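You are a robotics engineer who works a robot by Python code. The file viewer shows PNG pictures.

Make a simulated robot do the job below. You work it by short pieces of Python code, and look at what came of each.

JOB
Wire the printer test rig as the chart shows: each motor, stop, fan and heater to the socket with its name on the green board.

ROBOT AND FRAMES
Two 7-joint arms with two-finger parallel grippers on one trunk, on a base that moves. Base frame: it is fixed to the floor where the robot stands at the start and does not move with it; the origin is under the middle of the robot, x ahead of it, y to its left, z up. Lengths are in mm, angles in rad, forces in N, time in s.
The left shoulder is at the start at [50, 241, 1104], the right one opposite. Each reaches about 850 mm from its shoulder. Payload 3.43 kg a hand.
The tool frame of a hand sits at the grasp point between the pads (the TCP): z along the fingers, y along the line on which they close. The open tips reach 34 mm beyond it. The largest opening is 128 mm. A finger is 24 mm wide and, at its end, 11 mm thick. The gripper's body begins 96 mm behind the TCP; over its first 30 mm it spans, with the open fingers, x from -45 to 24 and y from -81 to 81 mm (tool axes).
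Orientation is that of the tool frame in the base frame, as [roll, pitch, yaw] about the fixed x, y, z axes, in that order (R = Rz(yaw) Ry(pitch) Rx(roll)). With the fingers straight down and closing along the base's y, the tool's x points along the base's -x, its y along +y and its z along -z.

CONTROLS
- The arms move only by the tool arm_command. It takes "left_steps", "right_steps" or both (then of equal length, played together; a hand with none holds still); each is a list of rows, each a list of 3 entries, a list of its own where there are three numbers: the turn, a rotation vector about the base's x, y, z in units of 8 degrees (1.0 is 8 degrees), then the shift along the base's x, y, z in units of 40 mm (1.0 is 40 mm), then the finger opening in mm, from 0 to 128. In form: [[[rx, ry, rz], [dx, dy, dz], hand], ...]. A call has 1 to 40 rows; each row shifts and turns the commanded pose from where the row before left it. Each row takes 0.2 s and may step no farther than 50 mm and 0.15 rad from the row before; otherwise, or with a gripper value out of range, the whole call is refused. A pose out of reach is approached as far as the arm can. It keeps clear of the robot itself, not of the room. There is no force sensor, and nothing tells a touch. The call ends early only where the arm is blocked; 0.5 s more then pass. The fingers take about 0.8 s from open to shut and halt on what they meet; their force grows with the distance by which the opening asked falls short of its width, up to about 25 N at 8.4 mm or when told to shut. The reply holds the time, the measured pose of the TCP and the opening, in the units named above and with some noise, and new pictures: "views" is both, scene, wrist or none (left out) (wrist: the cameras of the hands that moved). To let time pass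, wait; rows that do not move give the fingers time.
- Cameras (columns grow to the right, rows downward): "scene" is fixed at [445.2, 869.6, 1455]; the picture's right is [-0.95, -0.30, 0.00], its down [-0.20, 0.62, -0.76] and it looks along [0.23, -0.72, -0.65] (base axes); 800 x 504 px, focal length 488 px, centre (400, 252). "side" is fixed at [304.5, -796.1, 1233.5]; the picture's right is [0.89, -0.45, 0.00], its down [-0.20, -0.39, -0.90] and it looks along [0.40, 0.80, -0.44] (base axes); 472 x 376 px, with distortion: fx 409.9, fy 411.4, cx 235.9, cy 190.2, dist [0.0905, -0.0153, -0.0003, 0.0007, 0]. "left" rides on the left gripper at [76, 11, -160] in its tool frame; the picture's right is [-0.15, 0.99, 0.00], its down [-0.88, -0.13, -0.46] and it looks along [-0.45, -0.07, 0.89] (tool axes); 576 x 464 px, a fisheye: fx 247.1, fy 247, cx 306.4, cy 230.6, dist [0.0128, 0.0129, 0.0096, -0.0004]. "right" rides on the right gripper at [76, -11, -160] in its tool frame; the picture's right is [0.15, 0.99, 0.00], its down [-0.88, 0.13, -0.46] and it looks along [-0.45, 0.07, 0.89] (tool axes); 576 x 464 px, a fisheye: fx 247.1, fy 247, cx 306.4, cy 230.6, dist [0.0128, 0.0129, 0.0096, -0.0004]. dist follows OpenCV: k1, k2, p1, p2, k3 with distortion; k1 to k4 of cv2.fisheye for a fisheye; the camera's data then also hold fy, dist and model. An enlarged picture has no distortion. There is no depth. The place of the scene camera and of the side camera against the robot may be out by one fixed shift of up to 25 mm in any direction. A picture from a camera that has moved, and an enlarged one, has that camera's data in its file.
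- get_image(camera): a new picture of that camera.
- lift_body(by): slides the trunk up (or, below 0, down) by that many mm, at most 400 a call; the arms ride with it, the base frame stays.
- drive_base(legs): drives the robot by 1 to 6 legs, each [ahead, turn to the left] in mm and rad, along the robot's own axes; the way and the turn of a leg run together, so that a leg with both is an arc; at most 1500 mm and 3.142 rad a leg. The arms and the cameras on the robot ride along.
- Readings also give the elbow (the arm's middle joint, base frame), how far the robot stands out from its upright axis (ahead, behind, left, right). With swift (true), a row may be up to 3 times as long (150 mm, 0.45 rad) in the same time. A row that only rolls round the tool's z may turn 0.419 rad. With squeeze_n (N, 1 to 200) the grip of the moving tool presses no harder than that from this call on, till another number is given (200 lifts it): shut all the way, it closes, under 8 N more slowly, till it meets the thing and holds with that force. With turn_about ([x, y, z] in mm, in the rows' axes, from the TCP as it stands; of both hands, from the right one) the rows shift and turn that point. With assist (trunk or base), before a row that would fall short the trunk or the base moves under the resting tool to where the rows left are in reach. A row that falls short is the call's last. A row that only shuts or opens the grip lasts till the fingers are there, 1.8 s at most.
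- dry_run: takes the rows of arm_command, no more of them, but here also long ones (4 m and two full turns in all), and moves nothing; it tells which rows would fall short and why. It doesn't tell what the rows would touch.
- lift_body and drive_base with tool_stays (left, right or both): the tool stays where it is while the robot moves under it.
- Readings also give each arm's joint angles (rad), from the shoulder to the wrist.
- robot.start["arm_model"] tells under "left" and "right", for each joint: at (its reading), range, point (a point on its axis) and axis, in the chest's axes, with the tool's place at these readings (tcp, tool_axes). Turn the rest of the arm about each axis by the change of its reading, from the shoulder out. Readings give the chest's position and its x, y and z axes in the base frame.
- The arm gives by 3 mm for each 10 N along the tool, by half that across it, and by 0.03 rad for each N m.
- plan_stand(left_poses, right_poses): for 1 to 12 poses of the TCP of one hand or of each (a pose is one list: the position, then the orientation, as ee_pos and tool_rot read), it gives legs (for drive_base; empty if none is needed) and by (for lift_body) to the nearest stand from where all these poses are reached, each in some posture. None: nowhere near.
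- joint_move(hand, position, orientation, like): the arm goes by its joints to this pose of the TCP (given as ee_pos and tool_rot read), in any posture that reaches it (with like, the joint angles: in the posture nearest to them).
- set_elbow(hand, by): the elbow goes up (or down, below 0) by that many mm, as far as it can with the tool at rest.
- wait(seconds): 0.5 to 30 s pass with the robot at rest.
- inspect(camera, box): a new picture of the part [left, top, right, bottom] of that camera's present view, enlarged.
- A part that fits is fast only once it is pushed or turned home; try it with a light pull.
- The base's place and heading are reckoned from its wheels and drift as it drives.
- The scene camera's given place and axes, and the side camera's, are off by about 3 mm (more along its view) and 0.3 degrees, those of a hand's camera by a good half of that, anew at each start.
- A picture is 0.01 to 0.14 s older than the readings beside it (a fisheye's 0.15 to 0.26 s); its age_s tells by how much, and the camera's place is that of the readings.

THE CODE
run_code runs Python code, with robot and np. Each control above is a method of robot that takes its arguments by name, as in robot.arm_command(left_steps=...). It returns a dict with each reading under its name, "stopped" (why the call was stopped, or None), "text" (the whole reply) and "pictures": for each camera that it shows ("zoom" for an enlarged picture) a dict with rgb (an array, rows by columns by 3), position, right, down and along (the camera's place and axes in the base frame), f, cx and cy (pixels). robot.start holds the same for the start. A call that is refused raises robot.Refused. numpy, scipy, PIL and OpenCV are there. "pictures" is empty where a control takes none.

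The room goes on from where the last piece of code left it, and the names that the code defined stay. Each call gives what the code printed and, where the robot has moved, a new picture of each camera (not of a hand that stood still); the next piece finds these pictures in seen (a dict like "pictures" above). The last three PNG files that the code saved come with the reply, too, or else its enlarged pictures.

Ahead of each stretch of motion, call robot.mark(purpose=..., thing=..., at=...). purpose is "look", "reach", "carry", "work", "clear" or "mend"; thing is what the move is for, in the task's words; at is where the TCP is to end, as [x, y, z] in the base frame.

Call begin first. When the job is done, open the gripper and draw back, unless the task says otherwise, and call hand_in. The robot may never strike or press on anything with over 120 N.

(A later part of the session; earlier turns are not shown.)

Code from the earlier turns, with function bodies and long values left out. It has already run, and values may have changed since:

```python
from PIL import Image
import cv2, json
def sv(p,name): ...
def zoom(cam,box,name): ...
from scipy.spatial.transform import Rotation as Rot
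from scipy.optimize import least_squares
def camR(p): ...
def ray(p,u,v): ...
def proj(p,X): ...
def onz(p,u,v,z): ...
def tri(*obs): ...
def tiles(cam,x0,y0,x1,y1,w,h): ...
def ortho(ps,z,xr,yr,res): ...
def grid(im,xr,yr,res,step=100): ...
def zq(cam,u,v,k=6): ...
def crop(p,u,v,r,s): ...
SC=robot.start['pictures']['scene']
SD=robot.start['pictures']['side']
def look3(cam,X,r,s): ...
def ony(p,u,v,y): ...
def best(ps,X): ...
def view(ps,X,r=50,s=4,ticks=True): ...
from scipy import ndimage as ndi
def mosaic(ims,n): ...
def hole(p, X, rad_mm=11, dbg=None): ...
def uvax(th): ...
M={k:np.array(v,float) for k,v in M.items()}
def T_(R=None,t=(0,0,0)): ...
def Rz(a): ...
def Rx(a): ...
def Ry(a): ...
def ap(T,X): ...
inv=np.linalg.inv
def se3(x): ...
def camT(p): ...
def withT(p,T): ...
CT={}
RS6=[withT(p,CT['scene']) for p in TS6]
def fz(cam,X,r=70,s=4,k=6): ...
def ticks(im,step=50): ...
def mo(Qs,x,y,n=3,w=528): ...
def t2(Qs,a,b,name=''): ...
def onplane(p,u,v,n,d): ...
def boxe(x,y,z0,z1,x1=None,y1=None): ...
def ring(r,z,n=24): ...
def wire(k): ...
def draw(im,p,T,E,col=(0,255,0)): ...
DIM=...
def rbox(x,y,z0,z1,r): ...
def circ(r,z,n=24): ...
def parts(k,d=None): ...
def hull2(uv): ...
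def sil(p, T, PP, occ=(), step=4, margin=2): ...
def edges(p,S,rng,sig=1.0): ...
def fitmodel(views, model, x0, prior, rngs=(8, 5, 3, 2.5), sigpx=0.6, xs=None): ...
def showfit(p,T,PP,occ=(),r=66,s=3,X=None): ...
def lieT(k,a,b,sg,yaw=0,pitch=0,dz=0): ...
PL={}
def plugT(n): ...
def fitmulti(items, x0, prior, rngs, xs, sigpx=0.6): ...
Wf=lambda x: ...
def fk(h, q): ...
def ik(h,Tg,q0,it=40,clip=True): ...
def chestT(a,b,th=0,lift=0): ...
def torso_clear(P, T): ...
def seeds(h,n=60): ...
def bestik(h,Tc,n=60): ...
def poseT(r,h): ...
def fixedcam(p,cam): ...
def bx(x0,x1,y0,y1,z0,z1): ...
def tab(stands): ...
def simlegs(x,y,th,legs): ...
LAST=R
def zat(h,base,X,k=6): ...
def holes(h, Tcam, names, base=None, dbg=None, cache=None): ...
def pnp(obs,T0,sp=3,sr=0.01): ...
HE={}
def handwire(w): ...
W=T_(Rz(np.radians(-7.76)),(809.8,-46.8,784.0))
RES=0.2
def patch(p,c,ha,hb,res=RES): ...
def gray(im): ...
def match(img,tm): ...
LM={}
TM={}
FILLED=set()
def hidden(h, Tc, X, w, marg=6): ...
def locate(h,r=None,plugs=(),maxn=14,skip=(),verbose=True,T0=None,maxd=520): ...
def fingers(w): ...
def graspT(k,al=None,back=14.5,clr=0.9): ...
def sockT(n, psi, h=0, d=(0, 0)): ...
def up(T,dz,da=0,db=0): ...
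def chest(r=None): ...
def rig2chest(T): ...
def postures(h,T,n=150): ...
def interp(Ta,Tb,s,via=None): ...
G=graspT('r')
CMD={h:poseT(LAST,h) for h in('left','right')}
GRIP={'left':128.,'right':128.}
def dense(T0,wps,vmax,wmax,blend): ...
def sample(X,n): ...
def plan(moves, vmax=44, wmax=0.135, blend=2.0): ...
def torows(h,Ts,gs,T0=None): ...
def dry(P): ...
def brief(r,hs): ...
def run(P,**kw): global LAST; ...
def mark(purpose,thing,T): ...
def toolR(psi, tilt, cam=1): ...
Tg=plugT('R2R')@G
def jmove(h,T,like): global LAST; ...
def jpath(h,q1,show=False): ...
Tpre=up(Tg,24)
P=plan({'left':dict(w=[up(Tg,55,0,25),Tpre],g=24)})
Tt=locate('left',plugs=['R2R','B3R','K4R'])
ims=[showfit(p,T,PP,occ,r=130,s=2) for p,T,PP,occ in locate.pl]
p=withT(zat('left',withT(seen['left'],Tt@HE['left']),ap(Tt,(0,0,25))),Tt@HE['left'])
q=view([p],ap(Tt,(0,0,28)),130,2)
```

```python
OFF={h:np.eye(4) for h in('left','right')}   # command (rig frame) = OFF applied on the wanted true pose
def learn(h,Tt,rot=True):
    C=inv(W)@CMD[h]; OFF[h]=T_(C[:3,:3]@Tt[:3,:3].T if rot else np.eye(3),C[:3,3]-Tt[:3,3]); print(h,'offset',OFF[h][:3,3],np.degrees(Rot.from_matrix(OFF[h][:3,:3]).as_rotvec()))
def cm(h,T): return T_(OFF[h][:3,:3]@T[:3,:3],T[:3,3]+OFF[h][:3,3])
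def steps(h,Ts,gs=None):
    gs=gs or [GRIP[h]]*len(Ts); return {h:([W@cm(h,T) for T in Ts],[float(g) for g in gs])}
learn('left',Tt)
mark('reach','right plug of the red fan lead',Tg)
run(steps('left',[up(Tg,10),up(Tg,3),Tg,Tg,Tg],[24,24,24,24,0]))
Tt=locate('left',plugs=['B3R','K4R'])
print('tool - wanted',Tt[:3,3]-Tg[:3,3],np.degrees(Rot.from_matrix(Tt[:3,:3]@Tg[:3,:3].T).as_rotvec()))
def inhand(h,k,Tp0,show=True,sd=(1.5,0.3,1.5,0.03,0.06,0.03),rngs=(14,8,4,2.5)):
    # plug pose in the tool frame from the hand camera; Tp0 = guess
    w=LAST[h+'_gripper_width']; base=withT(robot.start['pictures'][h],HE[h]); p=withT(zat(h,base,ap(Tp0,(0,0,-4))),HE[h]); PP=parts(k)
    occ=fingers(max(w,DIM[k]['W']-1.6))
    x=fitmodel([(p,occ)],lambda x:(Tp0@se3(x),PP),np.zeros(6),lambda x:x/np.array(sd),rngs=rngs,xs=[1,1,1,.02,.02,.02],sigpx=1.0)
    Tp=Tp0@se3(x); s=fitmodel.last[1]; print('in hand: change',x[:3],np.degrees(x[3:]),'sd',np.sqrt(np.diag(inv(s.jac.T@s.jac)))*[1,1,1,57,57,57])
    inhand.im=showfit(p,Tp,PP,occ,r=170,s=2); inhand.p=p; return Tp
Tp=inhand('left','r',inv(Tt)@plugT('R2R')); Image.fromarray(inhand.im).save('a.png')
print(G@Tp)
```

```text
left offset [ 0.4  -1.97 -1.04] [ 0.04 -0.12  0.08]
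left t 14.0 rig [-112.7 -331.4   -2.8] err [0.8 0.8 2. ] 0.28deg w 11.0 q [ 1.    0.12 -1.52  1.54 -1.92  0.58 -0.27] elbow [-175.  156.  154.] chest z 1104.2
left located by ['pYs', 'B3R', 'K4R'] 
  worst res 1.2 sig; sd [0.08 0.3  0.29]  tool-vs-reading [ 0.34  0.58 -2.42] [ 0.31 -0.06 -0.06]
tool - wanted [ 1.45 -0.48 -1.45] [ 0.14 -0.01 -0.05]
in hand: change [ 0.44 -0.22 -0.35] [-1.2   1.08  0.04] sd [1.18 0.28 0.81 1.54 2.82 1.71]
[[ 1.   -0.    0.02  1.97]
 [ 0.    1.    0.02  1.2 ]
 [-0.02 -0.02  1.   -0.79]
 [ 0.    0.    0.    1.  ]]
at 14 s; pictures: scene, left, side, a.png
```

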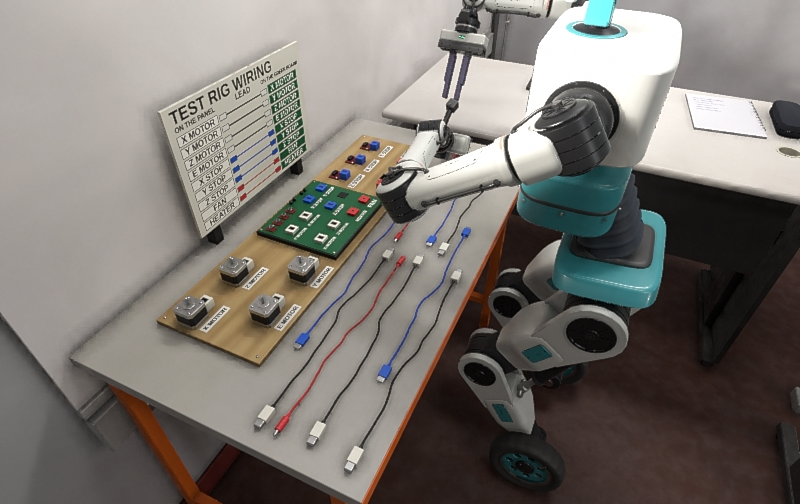

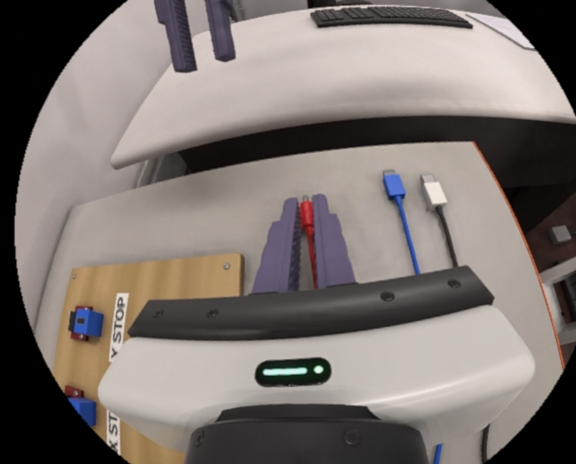

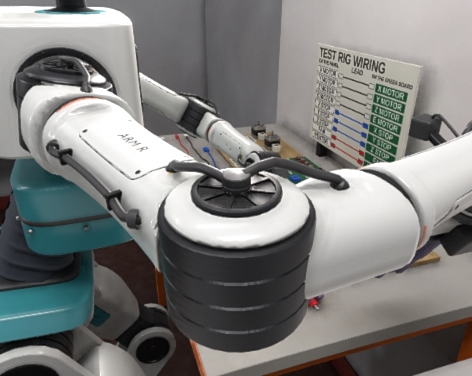

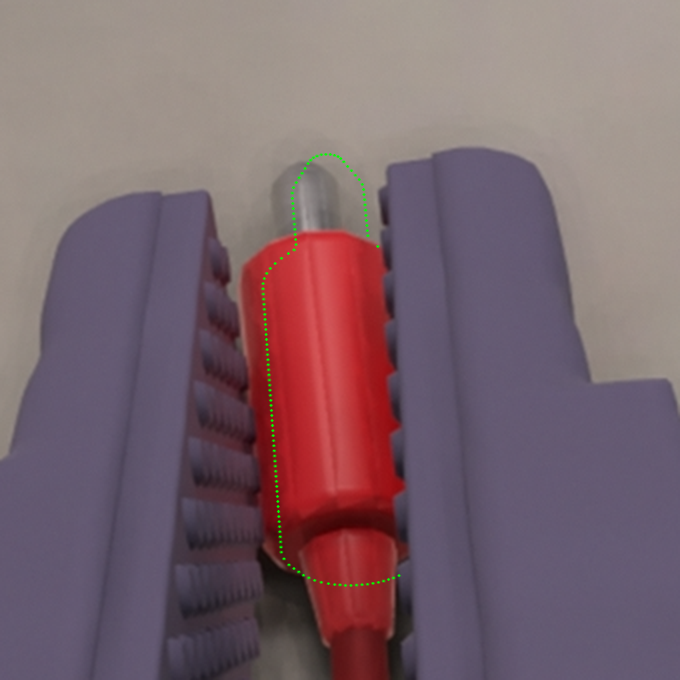

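```python
def centred(Tp):
    z=Tp[:3,2].copy(); z[1]=0; z/=np.linalg.norm(z); y=np.array([0,np.sign(Tp[1,1]),0.]); return T_(np.c_[np.cross(y,z),y,z],Tp[:3,3]*[1,0,1])
IH={}
IH['left']=inhand('left','r',centred(inv(Tt)@plugT('R2R')),sd=(0.7,0.3,1.5,0.01,0.03,0.01)); Image.fromarray(inhand.im).save('a.png')
print(G@IH['left'])
```

```text
in hand: change [ 0.31 -0.46  0.23] [-0.16 -0.41  0.01] sd [0.64 0.1  0.46 0.48 1.34 0.57]
[[ 1.   -0.   -0.    1.85]
 [ 0.    1.    0.   -0.46]
 [ 0.   -0.    1.   -0.21]
 [ 0.    0.    0.    1.  ]]
at 14 s; pictures: a.png
```

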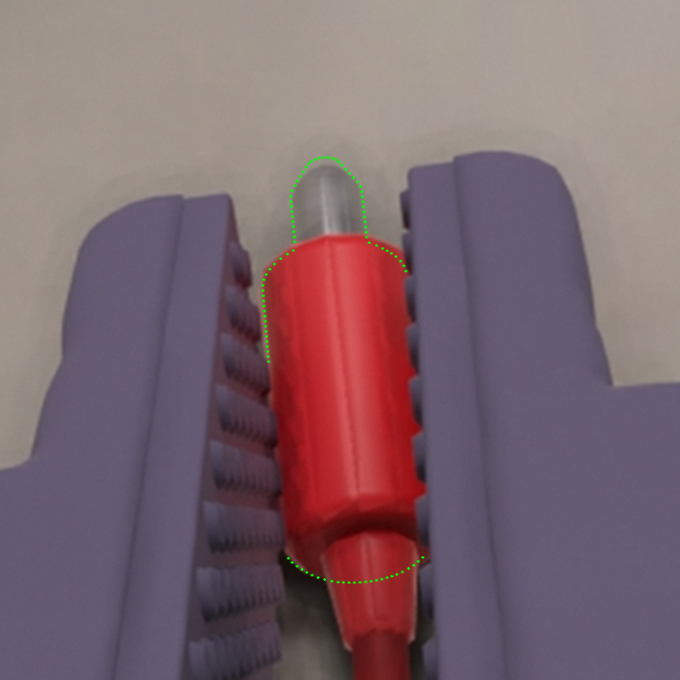

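```python
def gridpts(x0,x1,y0,y1,z0,z1,n=(2,5,2)): return np.array([(x,y,z) for x in np.linspace(x0,x1,n[0]) for y in np.linspace(y0,y1,n[1]) for z in np.linspace(z0,z1,n[2])])
def handpts(w):
    P={'body':np.vstack([gridpts(-24,24,-75,75,-150,-96,(2,9,3)),gridpts(-46,-24,-30,30,-160,-112,(2,3,2))]),'cam':gridpts(55,100,-35,35,-195,-145,(2,3,2)),'wrist':np.vstack([circ(48,z,8) for z in(-170,-236,-280)])}
    P['fing']=np.vstack([np.array([(x,sg*y,z) for x in(-11.7,0,11.7) for z in np.linspace(-96,34,14) for y in(w/2,w/2+11+max(0,-z)*.14)]) for sg in(-1,1)]); return P
def obstacles():
    O={'table':((-320,260),(-440,607),(-70,-34)),'panel':((-55,165),(-320,490),(-34,-22)),'board':((-35,150),(-30,195),(-22,-8)),'chart':((225,300),(-260,330),(-34,420)),'fan':((-25,15),(-137,-97),(-22,-10)),'heater':((-15,5),(-260,-232),(-22,6)),'wall':((300,400),(-900,900),(-800,1500)),'desk':((-1200,200),(-1200,-460),(-100,-25))}
    for n,X in M.items():
        O[n]=((X[0]-12,X[0]+12),(X[1]-12,X[1]+12),(-22,X[2]))
        if n in FILLED: O['plug '+n]=((X[0]-8,X[0]+8),(X[1]-6,X[1]+6),(X[2],X[2]+32))
        if n[0]=='p' and n[-1]=='m': O['motor '+n]=((X[0]-21,X[0]+21),(X[1]+12.5,X[1]+55),(-22,16.5)); O['shaft '+n]=((X[0]-3,X[0]+3),(X[1]+30,X[1]+37),(0,36))
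    return O
def clearance(P,held=None,top=3,ignore=()):
    O=obstacles(); res={}
    for h,(Ts,gs) in P.items():
        for i,(T,g) in enumerate(zip(Ts,gs)):
            Tr=inv(W)@T; Tr=T_(Tr[:3,:3],Tr[:3,3]-OFF[h][:3,3]); pts=handpts(max(g,11))
            if held and h in held: pts['plug']=ap(IH[h],np.vstack(parts(held[h])))
            for pn,X in pts.items():
                X=ap(Tr,X)
                for on,b in O.items():
                    if on in ignore: continue
                    b=np.array(b,float); d=np.abs(X-b.mean(1))-(b[:,1]-b[:,0])/2; c=(np.linalg.norm(np.maximum(d,0),axis=1)+np.minimum(d.max(1),0)).min()
                    if c<res.get((h,pn),(1e9,))[0]: res[h,pn]=(round(c,1),on,i)
    print('clearance',{k[0][0]+' '+k[1]:(float(v[0]),v[1],v[2]) for k,v in res.items()})
    if len(P)==2 or True:
        A=P.get('left',([CMD['left']],[GRIP['left']])); B=P.get('right',([CMD['right']],[GRIP['right']])); m=1e9
        for i in range(max(len(A[0]),len(B[0]))):
            a=ap(A[0][min(i,len(A[0])-1)],np.vstack(list(handpts(30).values()))[::2]); b=ap(B[0][min(i,len(B[0])-1)],np.vstack(list(handpts(30).values()))[::2])
            m=min(m,np.linalg.norm(a[:,None]-b[None],axis=2).min())
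        print('  between hands',round(m))
def held(h,Tplug): return Tplug@inv(IH[h])
OFF['left']=T_(None,(0,-1,0))
Tin=lambda h_:held('left',sockT('pF',180,h_))
P=plan({'left':dict(w=[up(Tg,45,0,8),cm('left',Tin(65)),cm('left',Tin(18))],g=0)}); t=dry(P); clearance(P,{'left':'r'}); assert 'every row' in t
mark('carry','right plug of the red fan lead, to the FAN socket on the panel',Tin(0)); run(P)
```

```text
rows 20 | every row is in reach
clearance {'l body': (42.5, 'heater', 0), 'l cam': (142.9, 'heater', 0), 'l wrist': (96.9, 'table', 0), 'l fing': (10.3, 'table', 0), 'l plug': (8.0, 'pF', 19)}
  between hands 107
left t 18.4 rig [-27.2 -86.1  51. ] err [ 0.4 -0.7 -0.4] 0.23deg w 11.0 q [ 1.73  0.24 -1.96  2.   -2.18  1.34 -1.22] elbow [-138.  191.  361.] chest z 1101.9
at 18 s; pictures: scene, left, side
```

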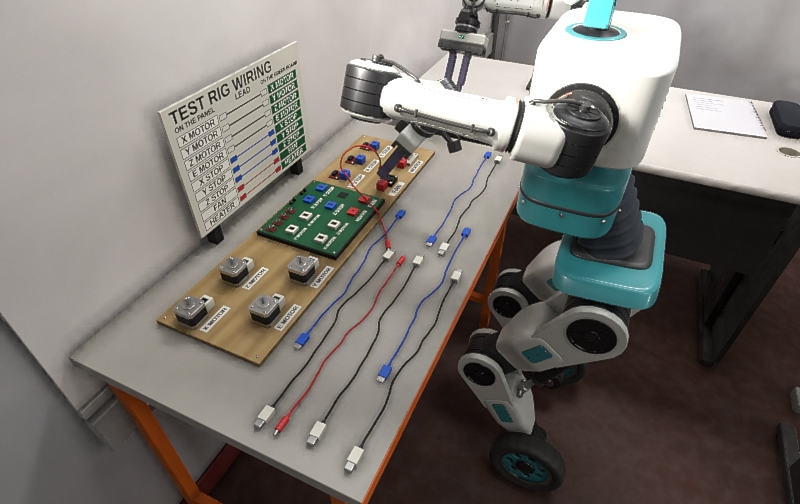

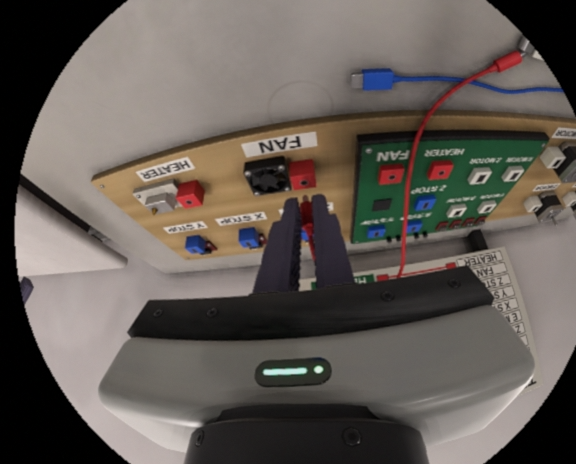

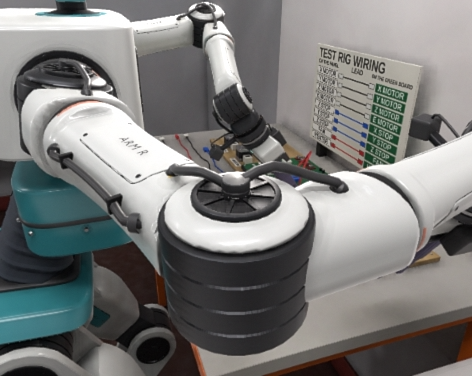

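```python
p=robot.inspect(camera='scene',box=[300,120,480,280])['pictures']['zoom']; sv(p,'a.png')
Tt=locate('left'); 
Tp=inhand('left','r',IH['left'],sd=(0.7,0.3,1.5,0.01,0.05,0.01))
print('plug in rig',(Tt@Tp).round(3))
ims=[inhand.im]
q=fz('scene',M['pF']+[0,0,20],85,4); ims.append(draw(q['rgb'].copy(),q,Tt@Tp,wire('r')))
Tr=locate('right',maxn=10)
pr=withT(zat('right',withT(robot.start['pictures']['right'],Tr@HE['right']),M['pF']+[0,0,20]),Tr@HE['right']); q=view([pr],M['pF']+[0,0,20],85,4); ims.append(draw(q['rgb'].copy(),q,Tt@Tp,wire('r')))
Image.fromarray(np.hstack(ims)).save('b.png')
sv(robot.get_image(camera='right')['pictures']['right'],'c.png')
```

```text
left located by [] 
  worst res 0.0 sig; sd [2. 2. 2.]  tool-vs-reading [0. 0. 0.] [0. 0. 0.]
in hand: change [ 0.07  0.04 -0.24] [-0.34 -2.46 -0.  ] sd [0.63 0.08 0.45 0.41 0.97 0.57]
plug in rig [[ -1.     0.     0.04  -4.65]
 [  0.     1.     0.01 -86.56]
 [ -0.04   0.01  -1.    15.82]
 [  0.     0.     0.     1.  ]]
right located by ['pYs', 'pH', 'pXs', 'Ls-260', 'LH', 'pZs', 'Ls-175', 'LF', 'Ls-90'] 
  worst res 1.3 sig; sd [0.18 0.24 0.32]  tool-vs-reading [-1.27  0.87  0.21] [ 0.11  0.05 -0.19]
at 18 s; pictures: a.png, c.png
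```

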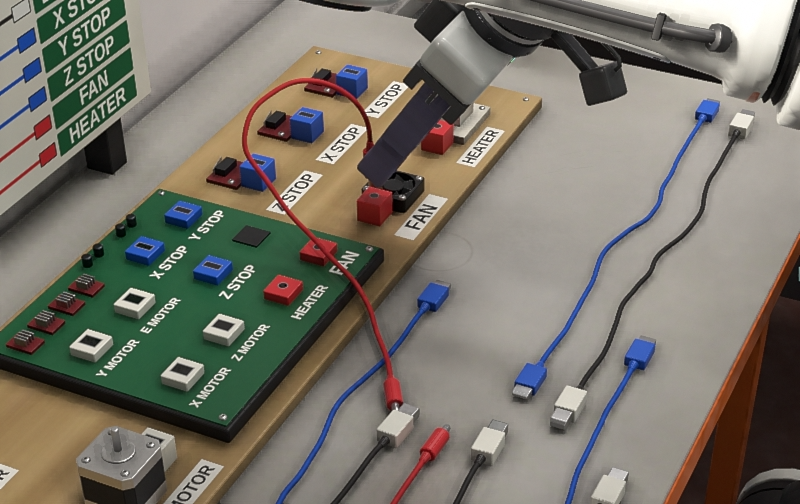

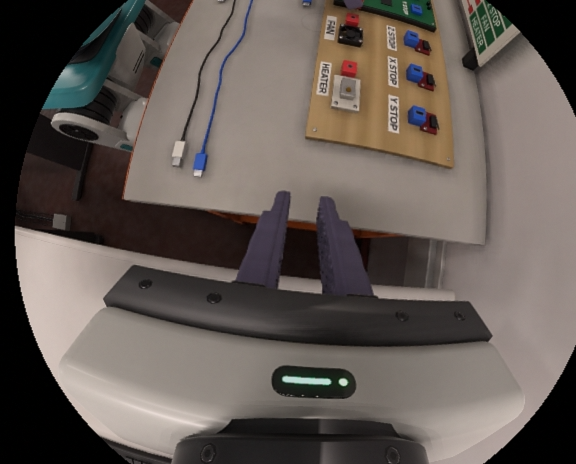

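```python
h='left'; Tc=inv(W)@poseT(LAST,h)@HE[h]; p=withT(seen['left'],Tc); im=cv2.resize(p['rgb'],None,fx=2,fy=2,interpolation=cv2.INTER_CUBIC)
for n,X in M.items():
    cv2.drawMarker(im,tuple((2*proj(p,X)[0]).astype(int)),(0,255,0) if not hidden(h,Tc,X,11) else (255,0,0),0,8,1)
Image.fromarray(im).save('a.png'); print(len(locate.cache),Tc[:3,3], (inv(W)@camT(seen['left']))[:3,3])
pz=zat(h,p,M['pF'],4); print({k:v for k,v in pz.items() if k!='rgb'}); sv(pz,'c.png')
```

```text
2 [-183.98  -74.43  139.39] [-178.71  -73.5   140.1 ]
{'position': array([622.8, -95.5, 924.1]), 'right': array([0.25, 0.96, 0.08]), 'down': array([ 0.44, -0.19,  0.88]), 'along': array([ 0.86, -0.19, -0.48]), 'f': 908.7, 'cx': 289.5, 'cy': 460.0, 'age_s': 0.237}
at 18 s; pictures: a.png, c.png
```

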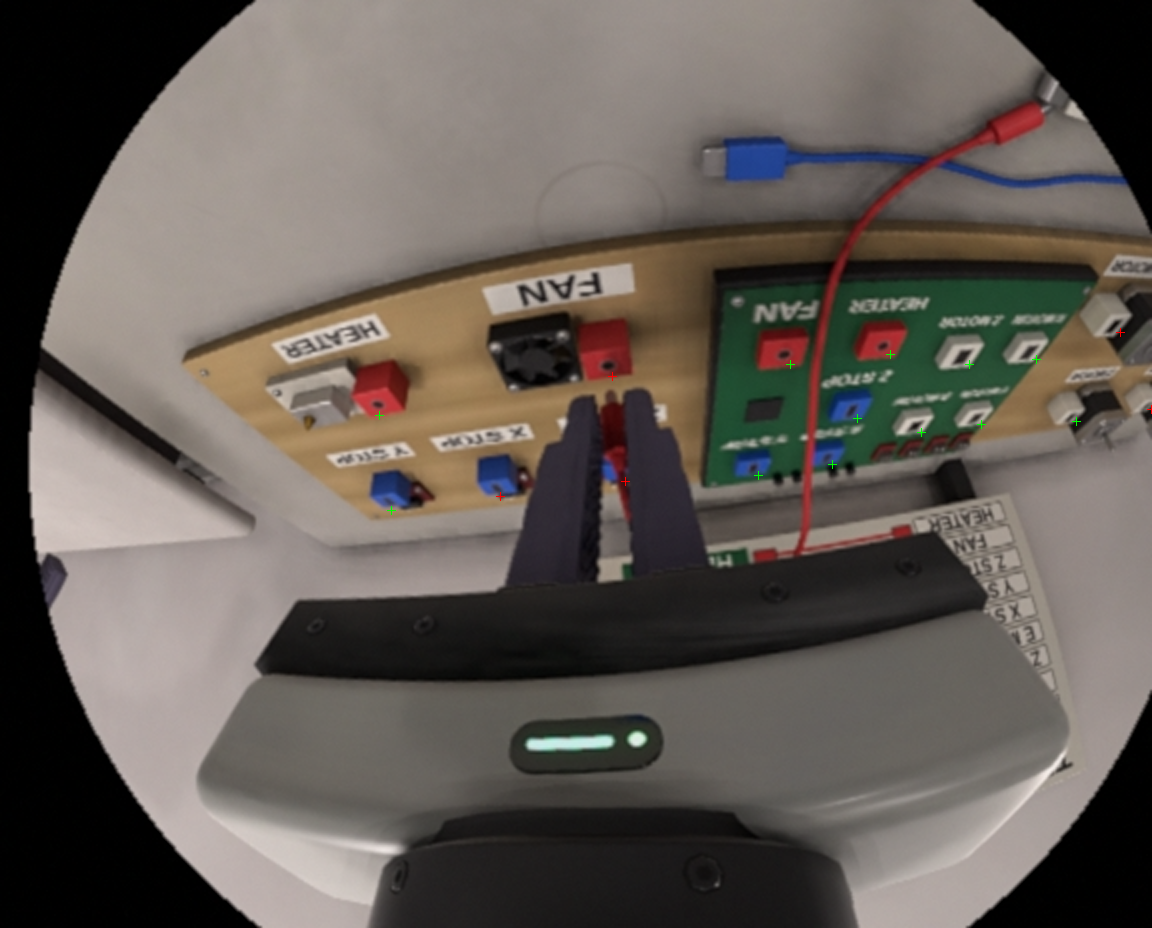

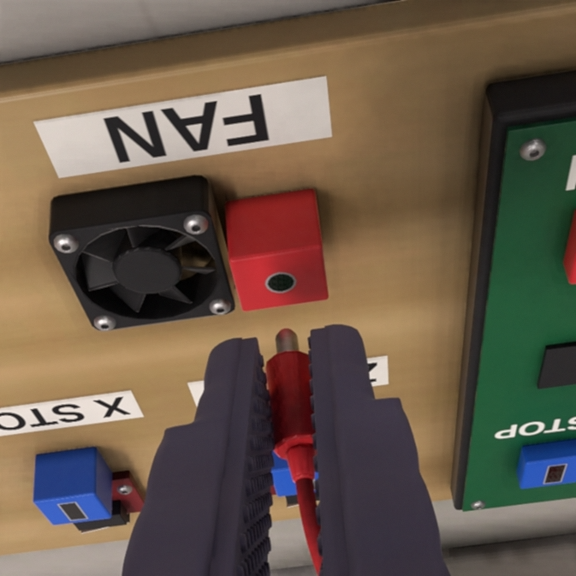

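View /workdir/runs/start0/b.png

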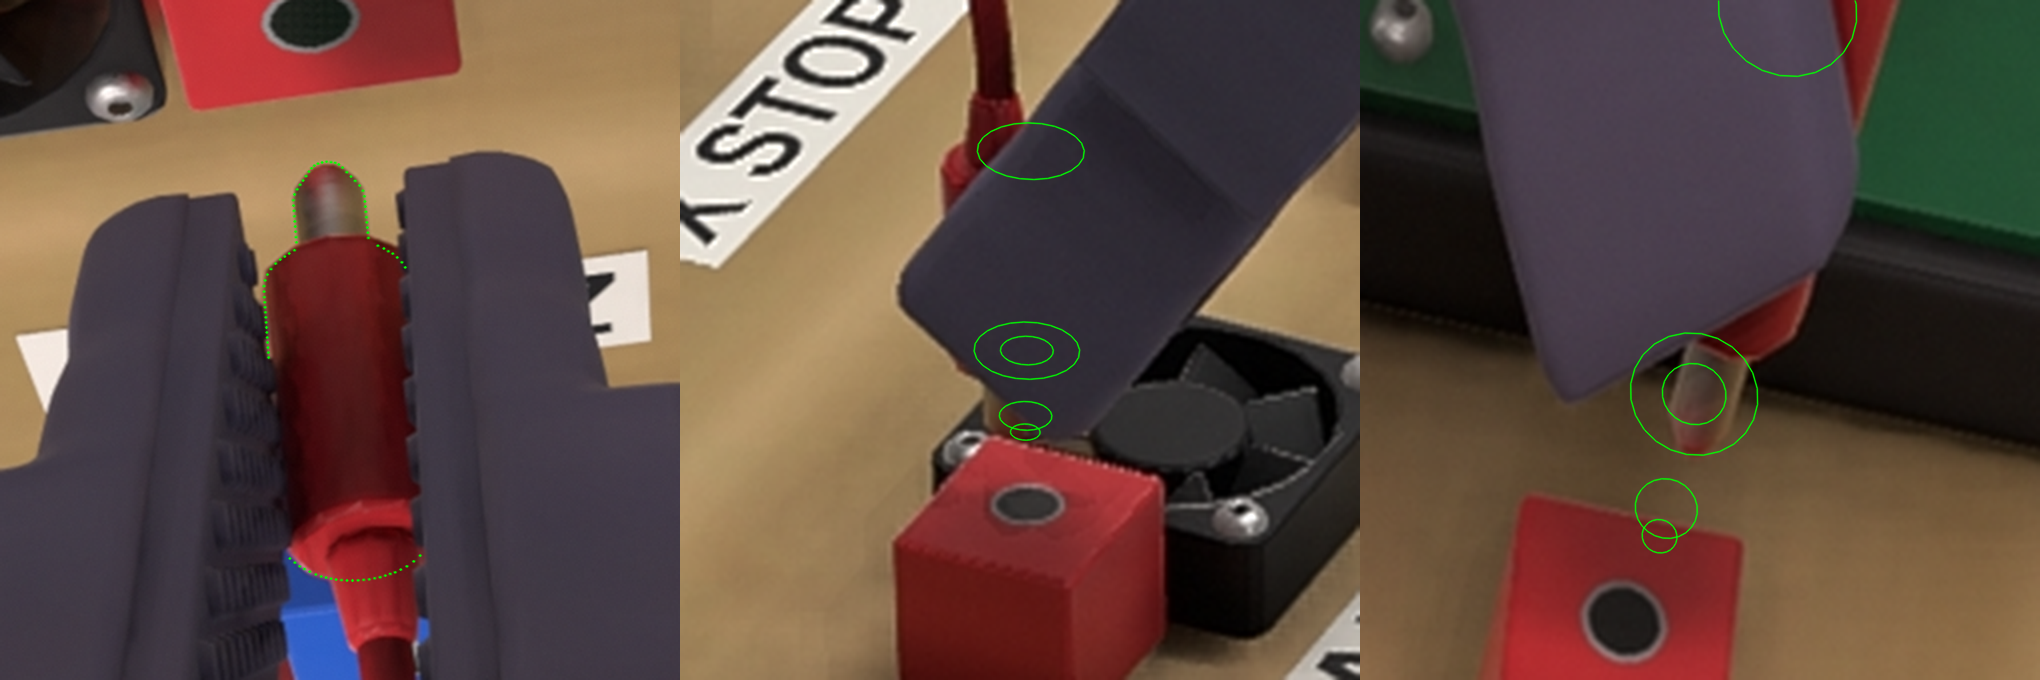

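```python
def gmax(im): return ndi.gaussian_filter(im.astype(np.float32).max(2),1.5)
HT={k:gmax(patch(best(RS6,M[n])[1],M[n],9.4,8.4)[0]) for k,n in(('m','bXm'),('s','bXs'),('r','bF'))}
def hk(n): return n[-1] if n[-1] in 'ms' else 'r'
def locate(h,r=None,plugs=(),maxn=14,skip=(),verbose=True,T0=None,maxd=520,sp=4,sr=0.012,force=()):
    r=r or LAST; w=r[h+'_gripper_width']; Tt0=inv(W)@poseT(r,h) if T0 is None else T0; Tread=inv(W)@poseT(r,h); Tc=Tt0@HE[h]; base0=robot.start['pictures'][h]; cache=[]
    def pic(X,Tc,need):
        if cache:
            m,p,_,_=best([withT(c,Tc) for c in cache],X)
            if m>need*p['f']/((X-Tc[:3,3])@Tc[:3,2]): return p
        p=zat(h,withT(base0,Tc),X,4); cache.append(p); return withT(p,Tc)
    for rnd in range(3):
        c=[(np.linalg.norm(M[n]-Tc[:3,3])*0.8,n,M[n]) for n in M if n not in FILLED]+[(np.linalg.norm(np.array(LM[n][0])-Tc[:3,3]),n,np.array(LM[n][0],float)) for n in LM]
        c=[x for x in sorted(c,key=lambda x:x[0]) if x[0]<maxd and x[1] not in skip and not hidden(h,Tc,x[2],w,3 if x[1] in M else 6) and (Tc[2,3]-x[2][2])/np.linalg.norm(x[2]-Tc[:3,3])>0.25][:maxn]
        obs=[]; sr_=(14,6,4)[rnd]
        for d,n,X in c:
            if n in M:
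                p=pic(X,Tc,22)
                if rnd==0:
                    im,ok=patch(p,X,9.4+sr_,8.4+sr_); da,db,sc=match(gmax(im),HT[hk(n)])
                    if sc>0.65: obs.append((n,p,X,proj(p,X+[da,db,0])[0]))
                    continue
                g=hole(p,X)
                if g is None: continue
                ctr,pts=g; P=np.array([onz(p,*a,X[2]) for a in pts[np.random.default_rng(0).choice(len(pts),min(400,len(pts)),replace=False)]]); sz=P[:,:2].std(0)*12**.5
                if np.abs(sz-{'m':(13,9),'s':(13,5.2),'r':(5.4,5.4)}[hk(n)]).max()<0.9: obs.append((n,p,X,ctr))
            else:
                p=pic(X,Tc,32); _,ha,hb=LM[n]; im,ok=patch(p,X,ha+sr_,hb+sr_)
                if ok<(0.8 if rnd==0 else 0.97): continue
                da,db,sc=match(gray(im),TM[n])
                if sc>(0.65 if rnd==0 else 0.85): obs.append((n,p,X,proj(p,X+[da,db,0])[0]))
        pl=[]
        for n in plugs:
            Tp=plugT(n); p=pic(ap(Tp,(0,0,-6)),Tc,28); PP=parts(PL[n][0]); occ=[ap(Tc@inv(HE[h]),o) for o in fingers(w)]
            x0=blobstart(p,Tp,PL[n][0]) if rnd==0 else [0,0]
            x=fitmodel([(p,occ)],lambda x:(T_(None,(x[0],x[1],0))@Tp,PP),x0,lambda x:x/20,rngs=(8,4,2.5))
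            X=ap(Tp,(0,0,-10)); obs.append((n,p,X,proj(p,X+[x[0],x[1],0])[0])); pl.append((p,T_(None,(x[0],x[1],0))@Tp,PP,occ))
        def raw(x):
            T=Tt0@se3(x)@HE[h]; return np.concatenate([(proj(withT(p,T),X)[0]-ctr)/p['f']/(2.5e-4 if n in M else 5e-4) for n,p,X,ctr in obs]+[np.zeros(0)])
        x=np.zeros(6) if rnd==0 else s.x
        for k in((60,15,5) if rnd==0 else (8,2)):
            s=least_squares(lambda x:np.r_[(lambda e:np.sign(e)*k*np.sqrt(np.log1p(e*e/k/k)))(raw(x)),x[:3]/sp,x[3:]/sr],x,x_scale=[1,1,1,.003,.003,.003]); x=s.x
        Tt=Tt0@se3(x); Tc=Tt@HE[h]
    sd=np.sqrt(np.diag(inv(s.jac.T@s.jac))); e=np.linalg.norm(raw(x).reshape(-1,2),axis=1)
    if verbose: print(h,'located by',' '.join('%s(%.0f)'%(o[0],v) for o,v in zip(obs,e)),'\n  sd',sd[:3],' tool-vs-reading',Tt[:3,3]-Tread[:3,3],np.degrees(Rot.from_matrix(Tt[:3,:3]@Tread[:3,:3].T).as_rotvec()))
    locate.pl=pl; locate.cache=cache; locate.n=len(obs)
    return Tt
def colmask(im,k):
    f=im.astype(float); r,g,b=f[...,0],f[...,1],f[...,2]
    if k=='r': return (r>1.7*g)&(r>1.5*b)&(r>50)
    if k=='b': return (b>1.5*r)&(b>1.2*g)&(b>70)
    m=f.mean(2); return m>0.5*(np.median(m)+np.percentile(m,99.3))
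def blobstart(p,Tp,k,rng=12):
    X=ap(Tp,(DIM[k]['H']/2*(k=='w'),0,-12)); im,ok=patch(p,X,rng+16,rng+16); m=ndi.gaussian_filter(colmask(im,k).astype(np.float32),2)
    xs=np.arange(16,-16-1e-6,-RES); XX,YY=np.meshgrid(xs,xs,indexing='ij'); Ploc=np.stack([XX,YY,0*XX],-1)@Tp[:3,:3]
    tm=ndi.gaussian_filter(((np.abs(Ploc[...,1])<DIM[k]['W']/2)&(np.abs(Ploc[...,2])<12)).astype(np.float32),2)
    da,db,sc=match(m,tm); return [da,db]
Tt=locate('left')
Tp=inhand('left','r',IH['left'],sd=(0.7,0.3,1.5,0.01,0.05,0.01))
print('plug in rig',(Tt@Tp).round(3))
ims=[inhand.im]
q=fz('scene',M['pF']+[0,0,20],85,4); ims.append(draw(draw(q['rgb'].copy(),q,Tt@Tp,wire('r')),q,Tt,handwire(11),(255,255,0)))
q=view([pr],M['pF']+[0,0,20],113,3); ims.append(cv2.resize(draw(draw(q['rgb'].copy(),q,Tt@Tp,wire('r')),q,Tt,handwire(11),(255,255,0)),(680,680)))
Image.fromarray(np.hstack(ims)).save('a.png')
```

```text
left located by pF(3) bF(0) pH(1) bH(2) LF(1) LbF(2) bZm(1) bZs(1) LbH(2) LH(0) pXs(0) bYs(1) bXm(1) bXs(1) 
  sd [0.05 0.05 0.05]  tool-vs-reading [0.63 1.31 6.21] [-0.02  0.12  0.37]
in hand: change [ 0.07  0.04 -0.24] [-0.35 -2.43 -0.  ] sd [0.63 0.08 0.45 0.41 0.99 0.57]
plug in rig [[ -1.    -0.     0.04  -4.1 ]
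 [ -0.     1.     0.01 -85.11]
 [ -0.04   0.01  -1.    21.99]
 [  0.     0.     0.     1.  ]]
at 18 s; pictures: none, as the robot has not moved
```

View /workdir/runs/start0/a.png

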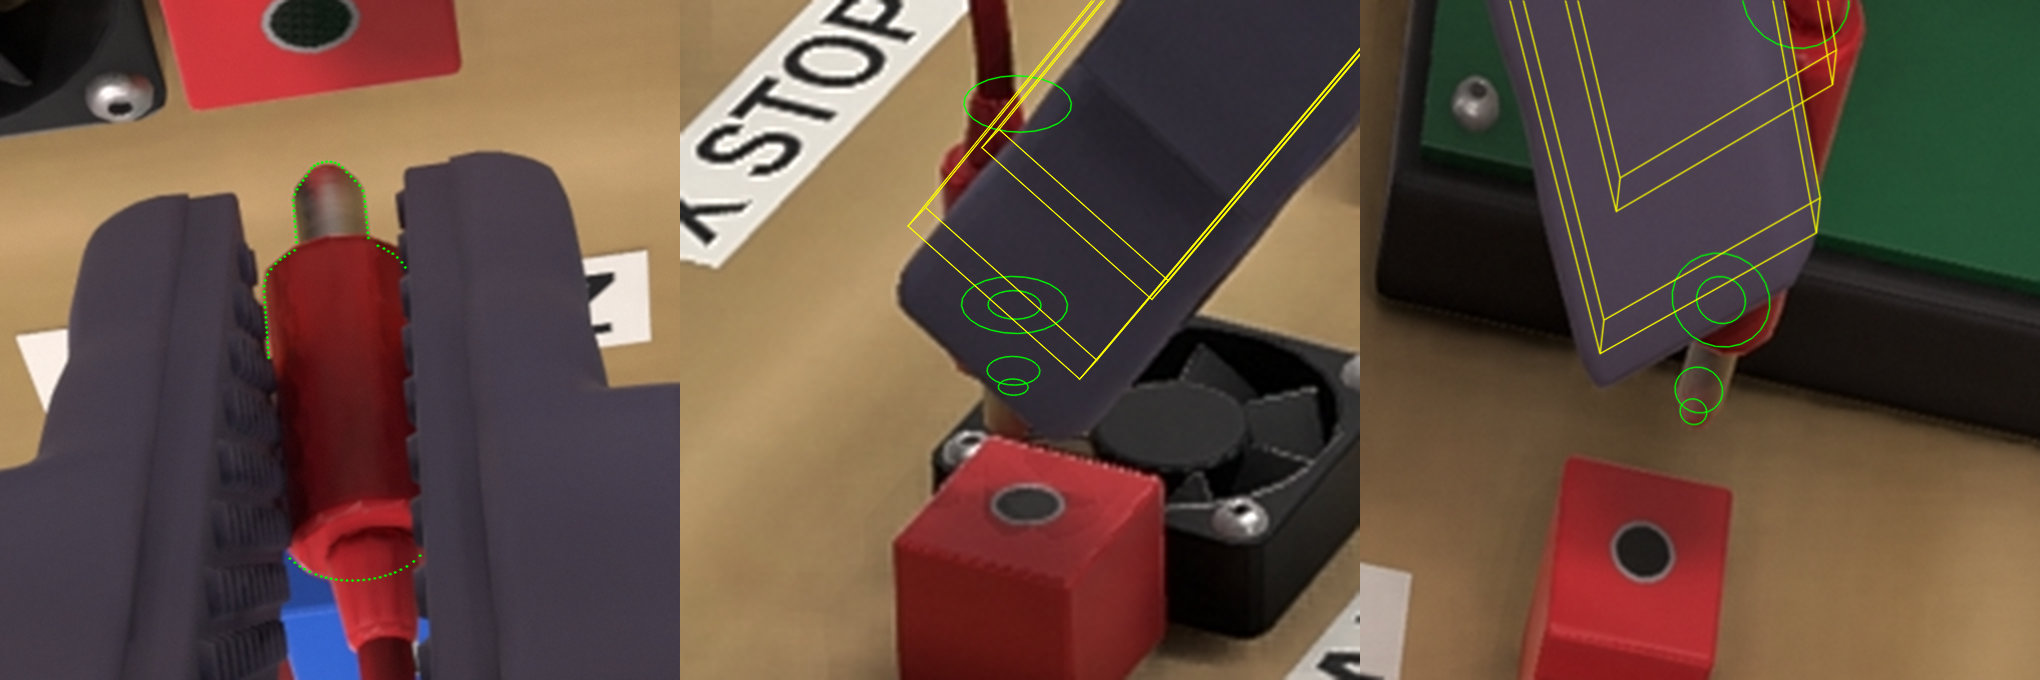

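```python
LAST=robot.wait(seconds=0.5); brief(LAST,['left'])
Tt=locate('left')
Tp=inhand('left','r',IH['left'],sd=(0.7,0.3,1.5,0.01,0.05,0.01))
print('plug in rig',(Tt@Tp).round(3))
ims=[inhand.im]
q=fz('scene',M['pF']+[0,0,20],85,4); ims.append(draw(draw(q['rgb'].copy(),q,Tt@Tp,wire('r')),q,Tt,handwire(11),(255,255,0)))
Tr=locate('right',maxn=10)
pr=withT(zat('right',withT(robot.start['pictures']['right'],Tr@HE['right']),M['pF']+[0,0,20]),Tr@HE['right'])
q=view([pr],M['pF']+[0,0,20],113,3); ims.append(cv2.resize(draw(draw(q['rgb'].copy(),q,Tt@Tp,wire('r')),q,Tt,handwire(11),(255,255,0)),(680,680)))
NI=0
def out(im):
    global NI
    NI+=1; Image.fromarray(im).save('o%03d.png'%NI)
out(np.hstack(ims))
```

```text
left t 18.9 rig [-27.5 -86.1  51.3] err [ 0.1 -0.7 -0.1] 0.21deg w 11.0 q [ 1.73  0.24 -1.96  2.   -2.18  1.34 -1.22] elbow [-138.  191.  361.] chest z 1101.9
left located by pF(2) bF(0) bH(2) pH(1) LF(1) LbF(2) bZm(1) bZs(1) LbH(2) LH(0) pXs(0) bYs(0) bXm(1) bXs(1) 
  sd [0.04 0.05 0.05]  tool-vs-reading [0.73 1.63 0.06] [-0.12  0.06 -0.14]
in hand: change [ 0.08  0.04 -0.22] [-0.36 -2.5   0.  ] sd [0.63 0.08 0.45 0.41 0.98 0.57]
plug in rig [[ -1.     0.     0.04  -4.31]
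 [  0.     1.     0.01 -85.09]
 [ -0.04   0.01  -1.    16.12]
 [  0.     0.     0.     1.  ]]
right located by pYs(0) pH(1) pXs(0) Ls-260(1) LH(1) pZs(1) Ls-175(1) LF(0) Ls-90(1) 
  sd [0.18 0.27 0.35]  tool-vs-reading [-1.27  1.08  0.3 ] [ 0.11  0.03 -0.19]
at 19 s; pictures: scene, side
```

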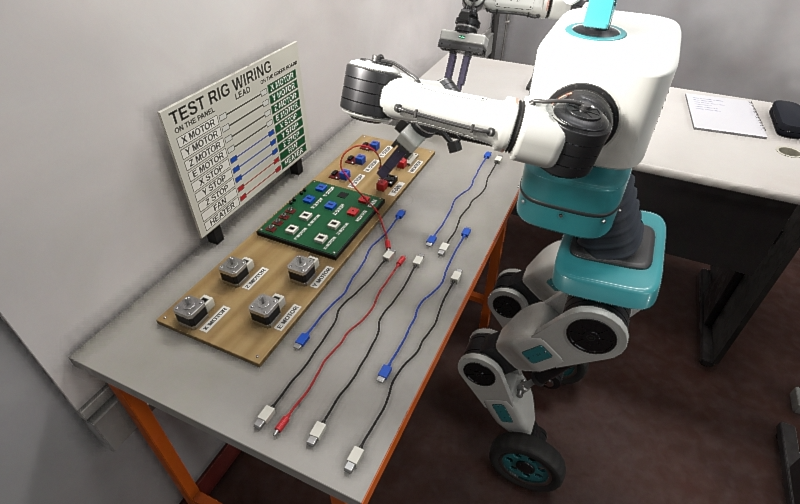

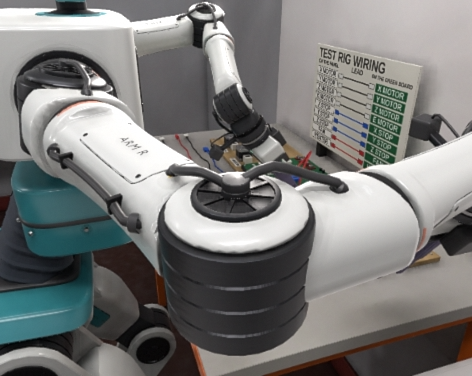

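View /workdir/runs/start0/o001.png

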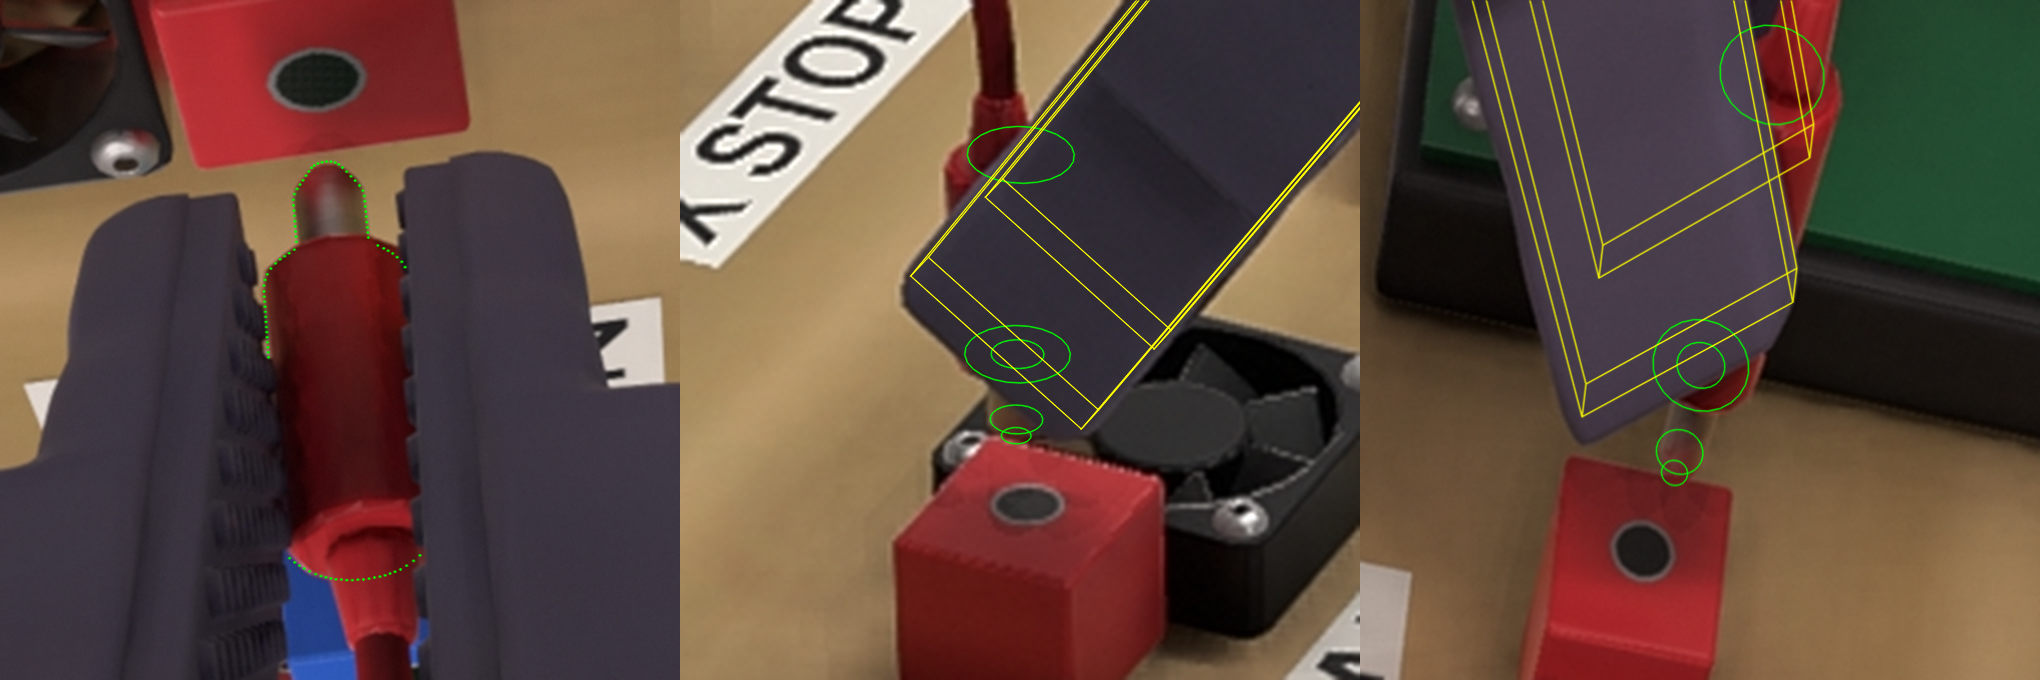

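```python
DIM['r'].update(nl=9.6)
def relief(k): return np.vstack([circ(3.3,-24,12),circ(2.3,-31.5,12)])
def fingers(w):
    return [np.array([(x,sg*y,z) for x in(-12,12) for y,z in((w/2+.3,34.3),(w/2+7,34.8),(w/2+11,30),(w/2+11.5,0),(w/2+.3,-96),(w/2+25,-96))],float) for sg in(-1,1)]
def infit(h,k,Tt,Tp0,others=(),sd=(1.0,0.3,1.5,0.01,0.08,0.01),rngs=(14,8,4,2.5),own=True):
    # others: pictures with poses in the rig frame
    w=max(LAST[h+'_gripper_width'],DIM[k]['W']-1); PP=parts(k)+[relief(k)]; F=fingers(w); vs=[]
    if own: p=withT(zat(h,withT(robot.start['pictures'][h],HE[h]),ap(Tp0,(0,0,-8))),HE[h]); vs.append((p,F))
    for p in others:
        q=withT(p,inv(Tt)@camT(p)); vs.append((q,[F[int(q['position'][1]>0)]] if abs(q['position'][1])>0.3*np.linalg.norm(q['position']) else F))
    c=T_(None,(0,0,-15))
    mdl=lambda x:(Tp0@c@se3(x)@inv(c),PP)
    x=fitmodel(vs,mdl,np.zeros(6),lambda x:x/np.array(sd),rngs=rngs,xs=[1,1,1,.02,.02,.02],sigpx=1.0)
    Tp=mdl(x)[0]; s=fitmodel.last[1]; print('in hand: change',x[:3],np.degrees(x[3:]),'sd',np.sqrt(np.diag(inv(s.jac.T@s.jac)))*[1,1,1,57,57,57])
    ims=[]
    for p,occ in vs:
        X=ap(Tp,(0,0,-8)); r=int(30*p['f']/((X-p['position'])@p['along'])); s_=max(1,int(round(320/r)))
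        ims.append(cv2.resize(showfit(p,Tp,PP,occ,r=r,s=s_,X=X),(640,640),interpolation=cv2.INTER_AREA))
    infit.ims=ims; return Tp
def fpic(cam,X):
    base=withT({'scene':SC,'side':SD}[cam],CT[cam]); return withT(zat(cam,base,X),CT[cam])
def hpic(h,Tt,X): return withT(zat(h,withT(robot.start['pictures'][h],Tt@HE[h]),X),Tt@HE[h])
ps=fpic('scene',M['pF']+[0,0,25])
c=T_(None,(0,0,5)); Tg0=IH['left']@c@T_(Ry(0.06))@inv(c)
Tp=infit('left','r',Tt,Tg0,[ps,pr]); print((Tt@Tp).round(3),ap(Tt@Tp,(0,0,9.6))); out(np.hstack(infit.ims))
```

```text
in hand: change [0.02 0.39 0.34] [ 0.74 -2.75  0.01] sd [0.12 0.05 0.13 0.17 0.42 0.57]
[[ -1.     0.    -0.02  -3.24]
 [  0.     1.    -0.01 -84.94]
 [  0.02  -0.01  -1.    15.52]
 [  0.     0.     0.     1.  ]] [ -3.4  -85.07   5.92]
at 19 s; pictures: o002.png
```

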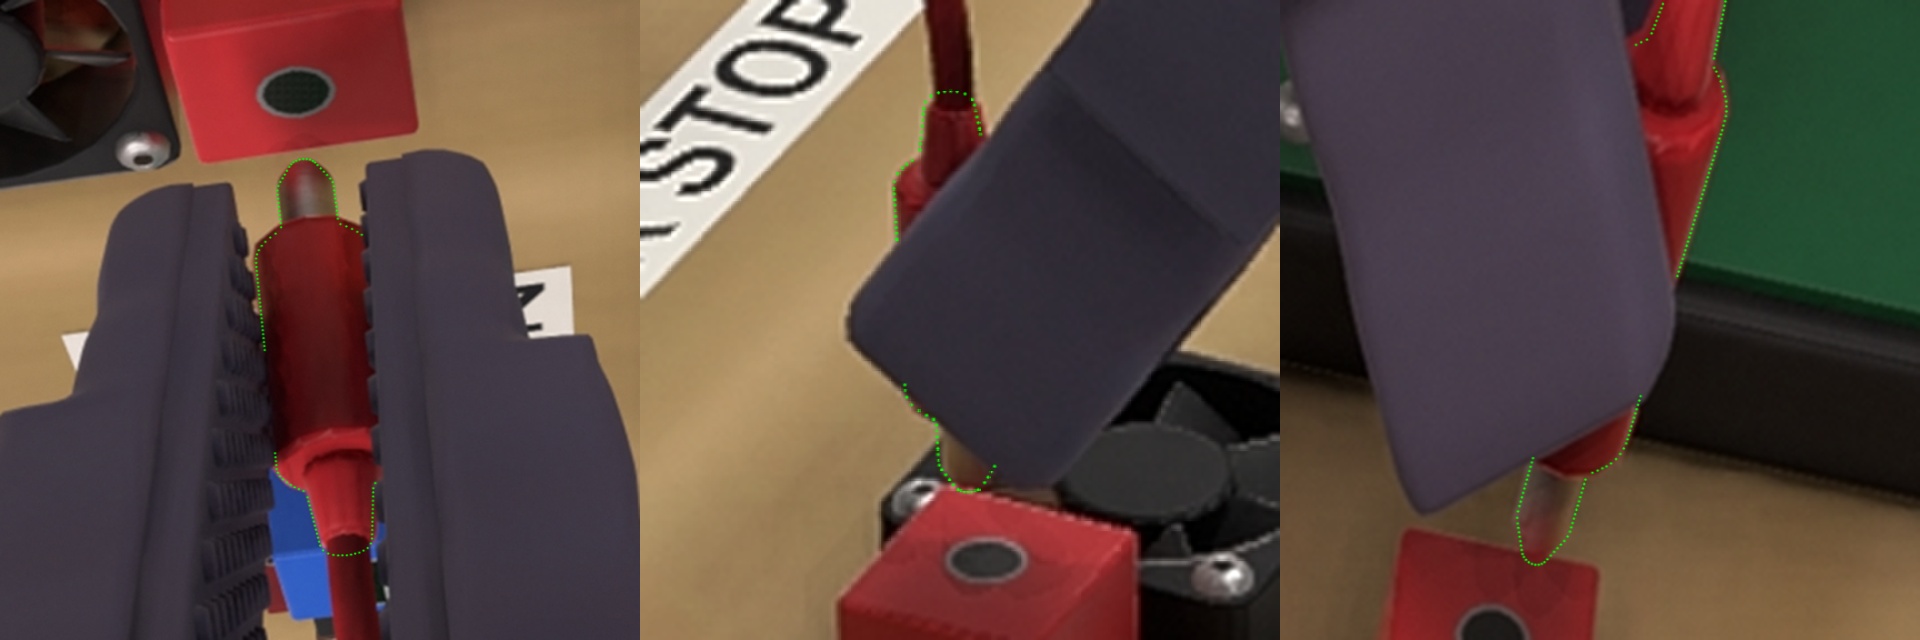

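```python
def relief(k): return np.vstack([circ(3.3,-24,12),circ(2.3,-30.5,12)])
IH['left']=Tp; learn('left',Tt)
Tin=lambda h_:held('left',sockT('pF',180,h_))
mark('work','press the red plug home in the FAN socket on the panel',Tin(0))
run(steps('left',[Tin(x) for x in(13,11,8,5,2,-0.5,-2,-2,-2,-2)]))
Tt=locate('left'); print('cmd-true',(inv(W)@CMD['left'])[:3,3]-OFF['left'][:3,3]-Tt[:3,3])
ps=fpic('scene',M['pF']+[0,0,15]); pr=hpic('right',Tr,M['pF']+[0,0,10])
Tp=infit('left','r',Tt,IH['left'],[ps,pr],rngs=(8,4,2.5)); print((Tt@Tp).round(3)); out(np.hstack(infit.ims))
```

```text
left offset [-0.92 -0.97  0.01] [ 0.03 -0.23  0.21]
left t 20.9 rig [-29.3 -86.1  35.5] err [ 0.7 -0.1  4. ] 0.46deg w 11.0 q [ 1.7   0.21 -2.    2.   -2.25  1.36 -1.16] elbow [-133.  184.  347.] chest z 1102.5
left located by bF(1) pH(1) bH(1) LF(0) LbF(2) bZm(1) bZs(1) LbH(2) LH(0) bYs(0) bXm(1) bXs(0) 
  sd [0.04 0.05 0.05]  tool-vs-reading [-0.19  0.95 -0.36] [-0.2   0.01 -0.17]
cmd-true [ 0.41  0.01 -3.68]
in hand: change [ 0.41 -0.1  -0.21] [0.22 3.48 0.02] sd [0.2  0.07 0.19 0.29 0.81 0.57]
[[ -1.    -0.    -0.05  -6.32]
 [ -0.     1.    -0.01 -85.24]
 [  0.05  -0.01  -1.     0.2 ]
 [  0.     0.     0.     1.  ]]
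at 21 s; pictures: scene, left, side, o003.png
```

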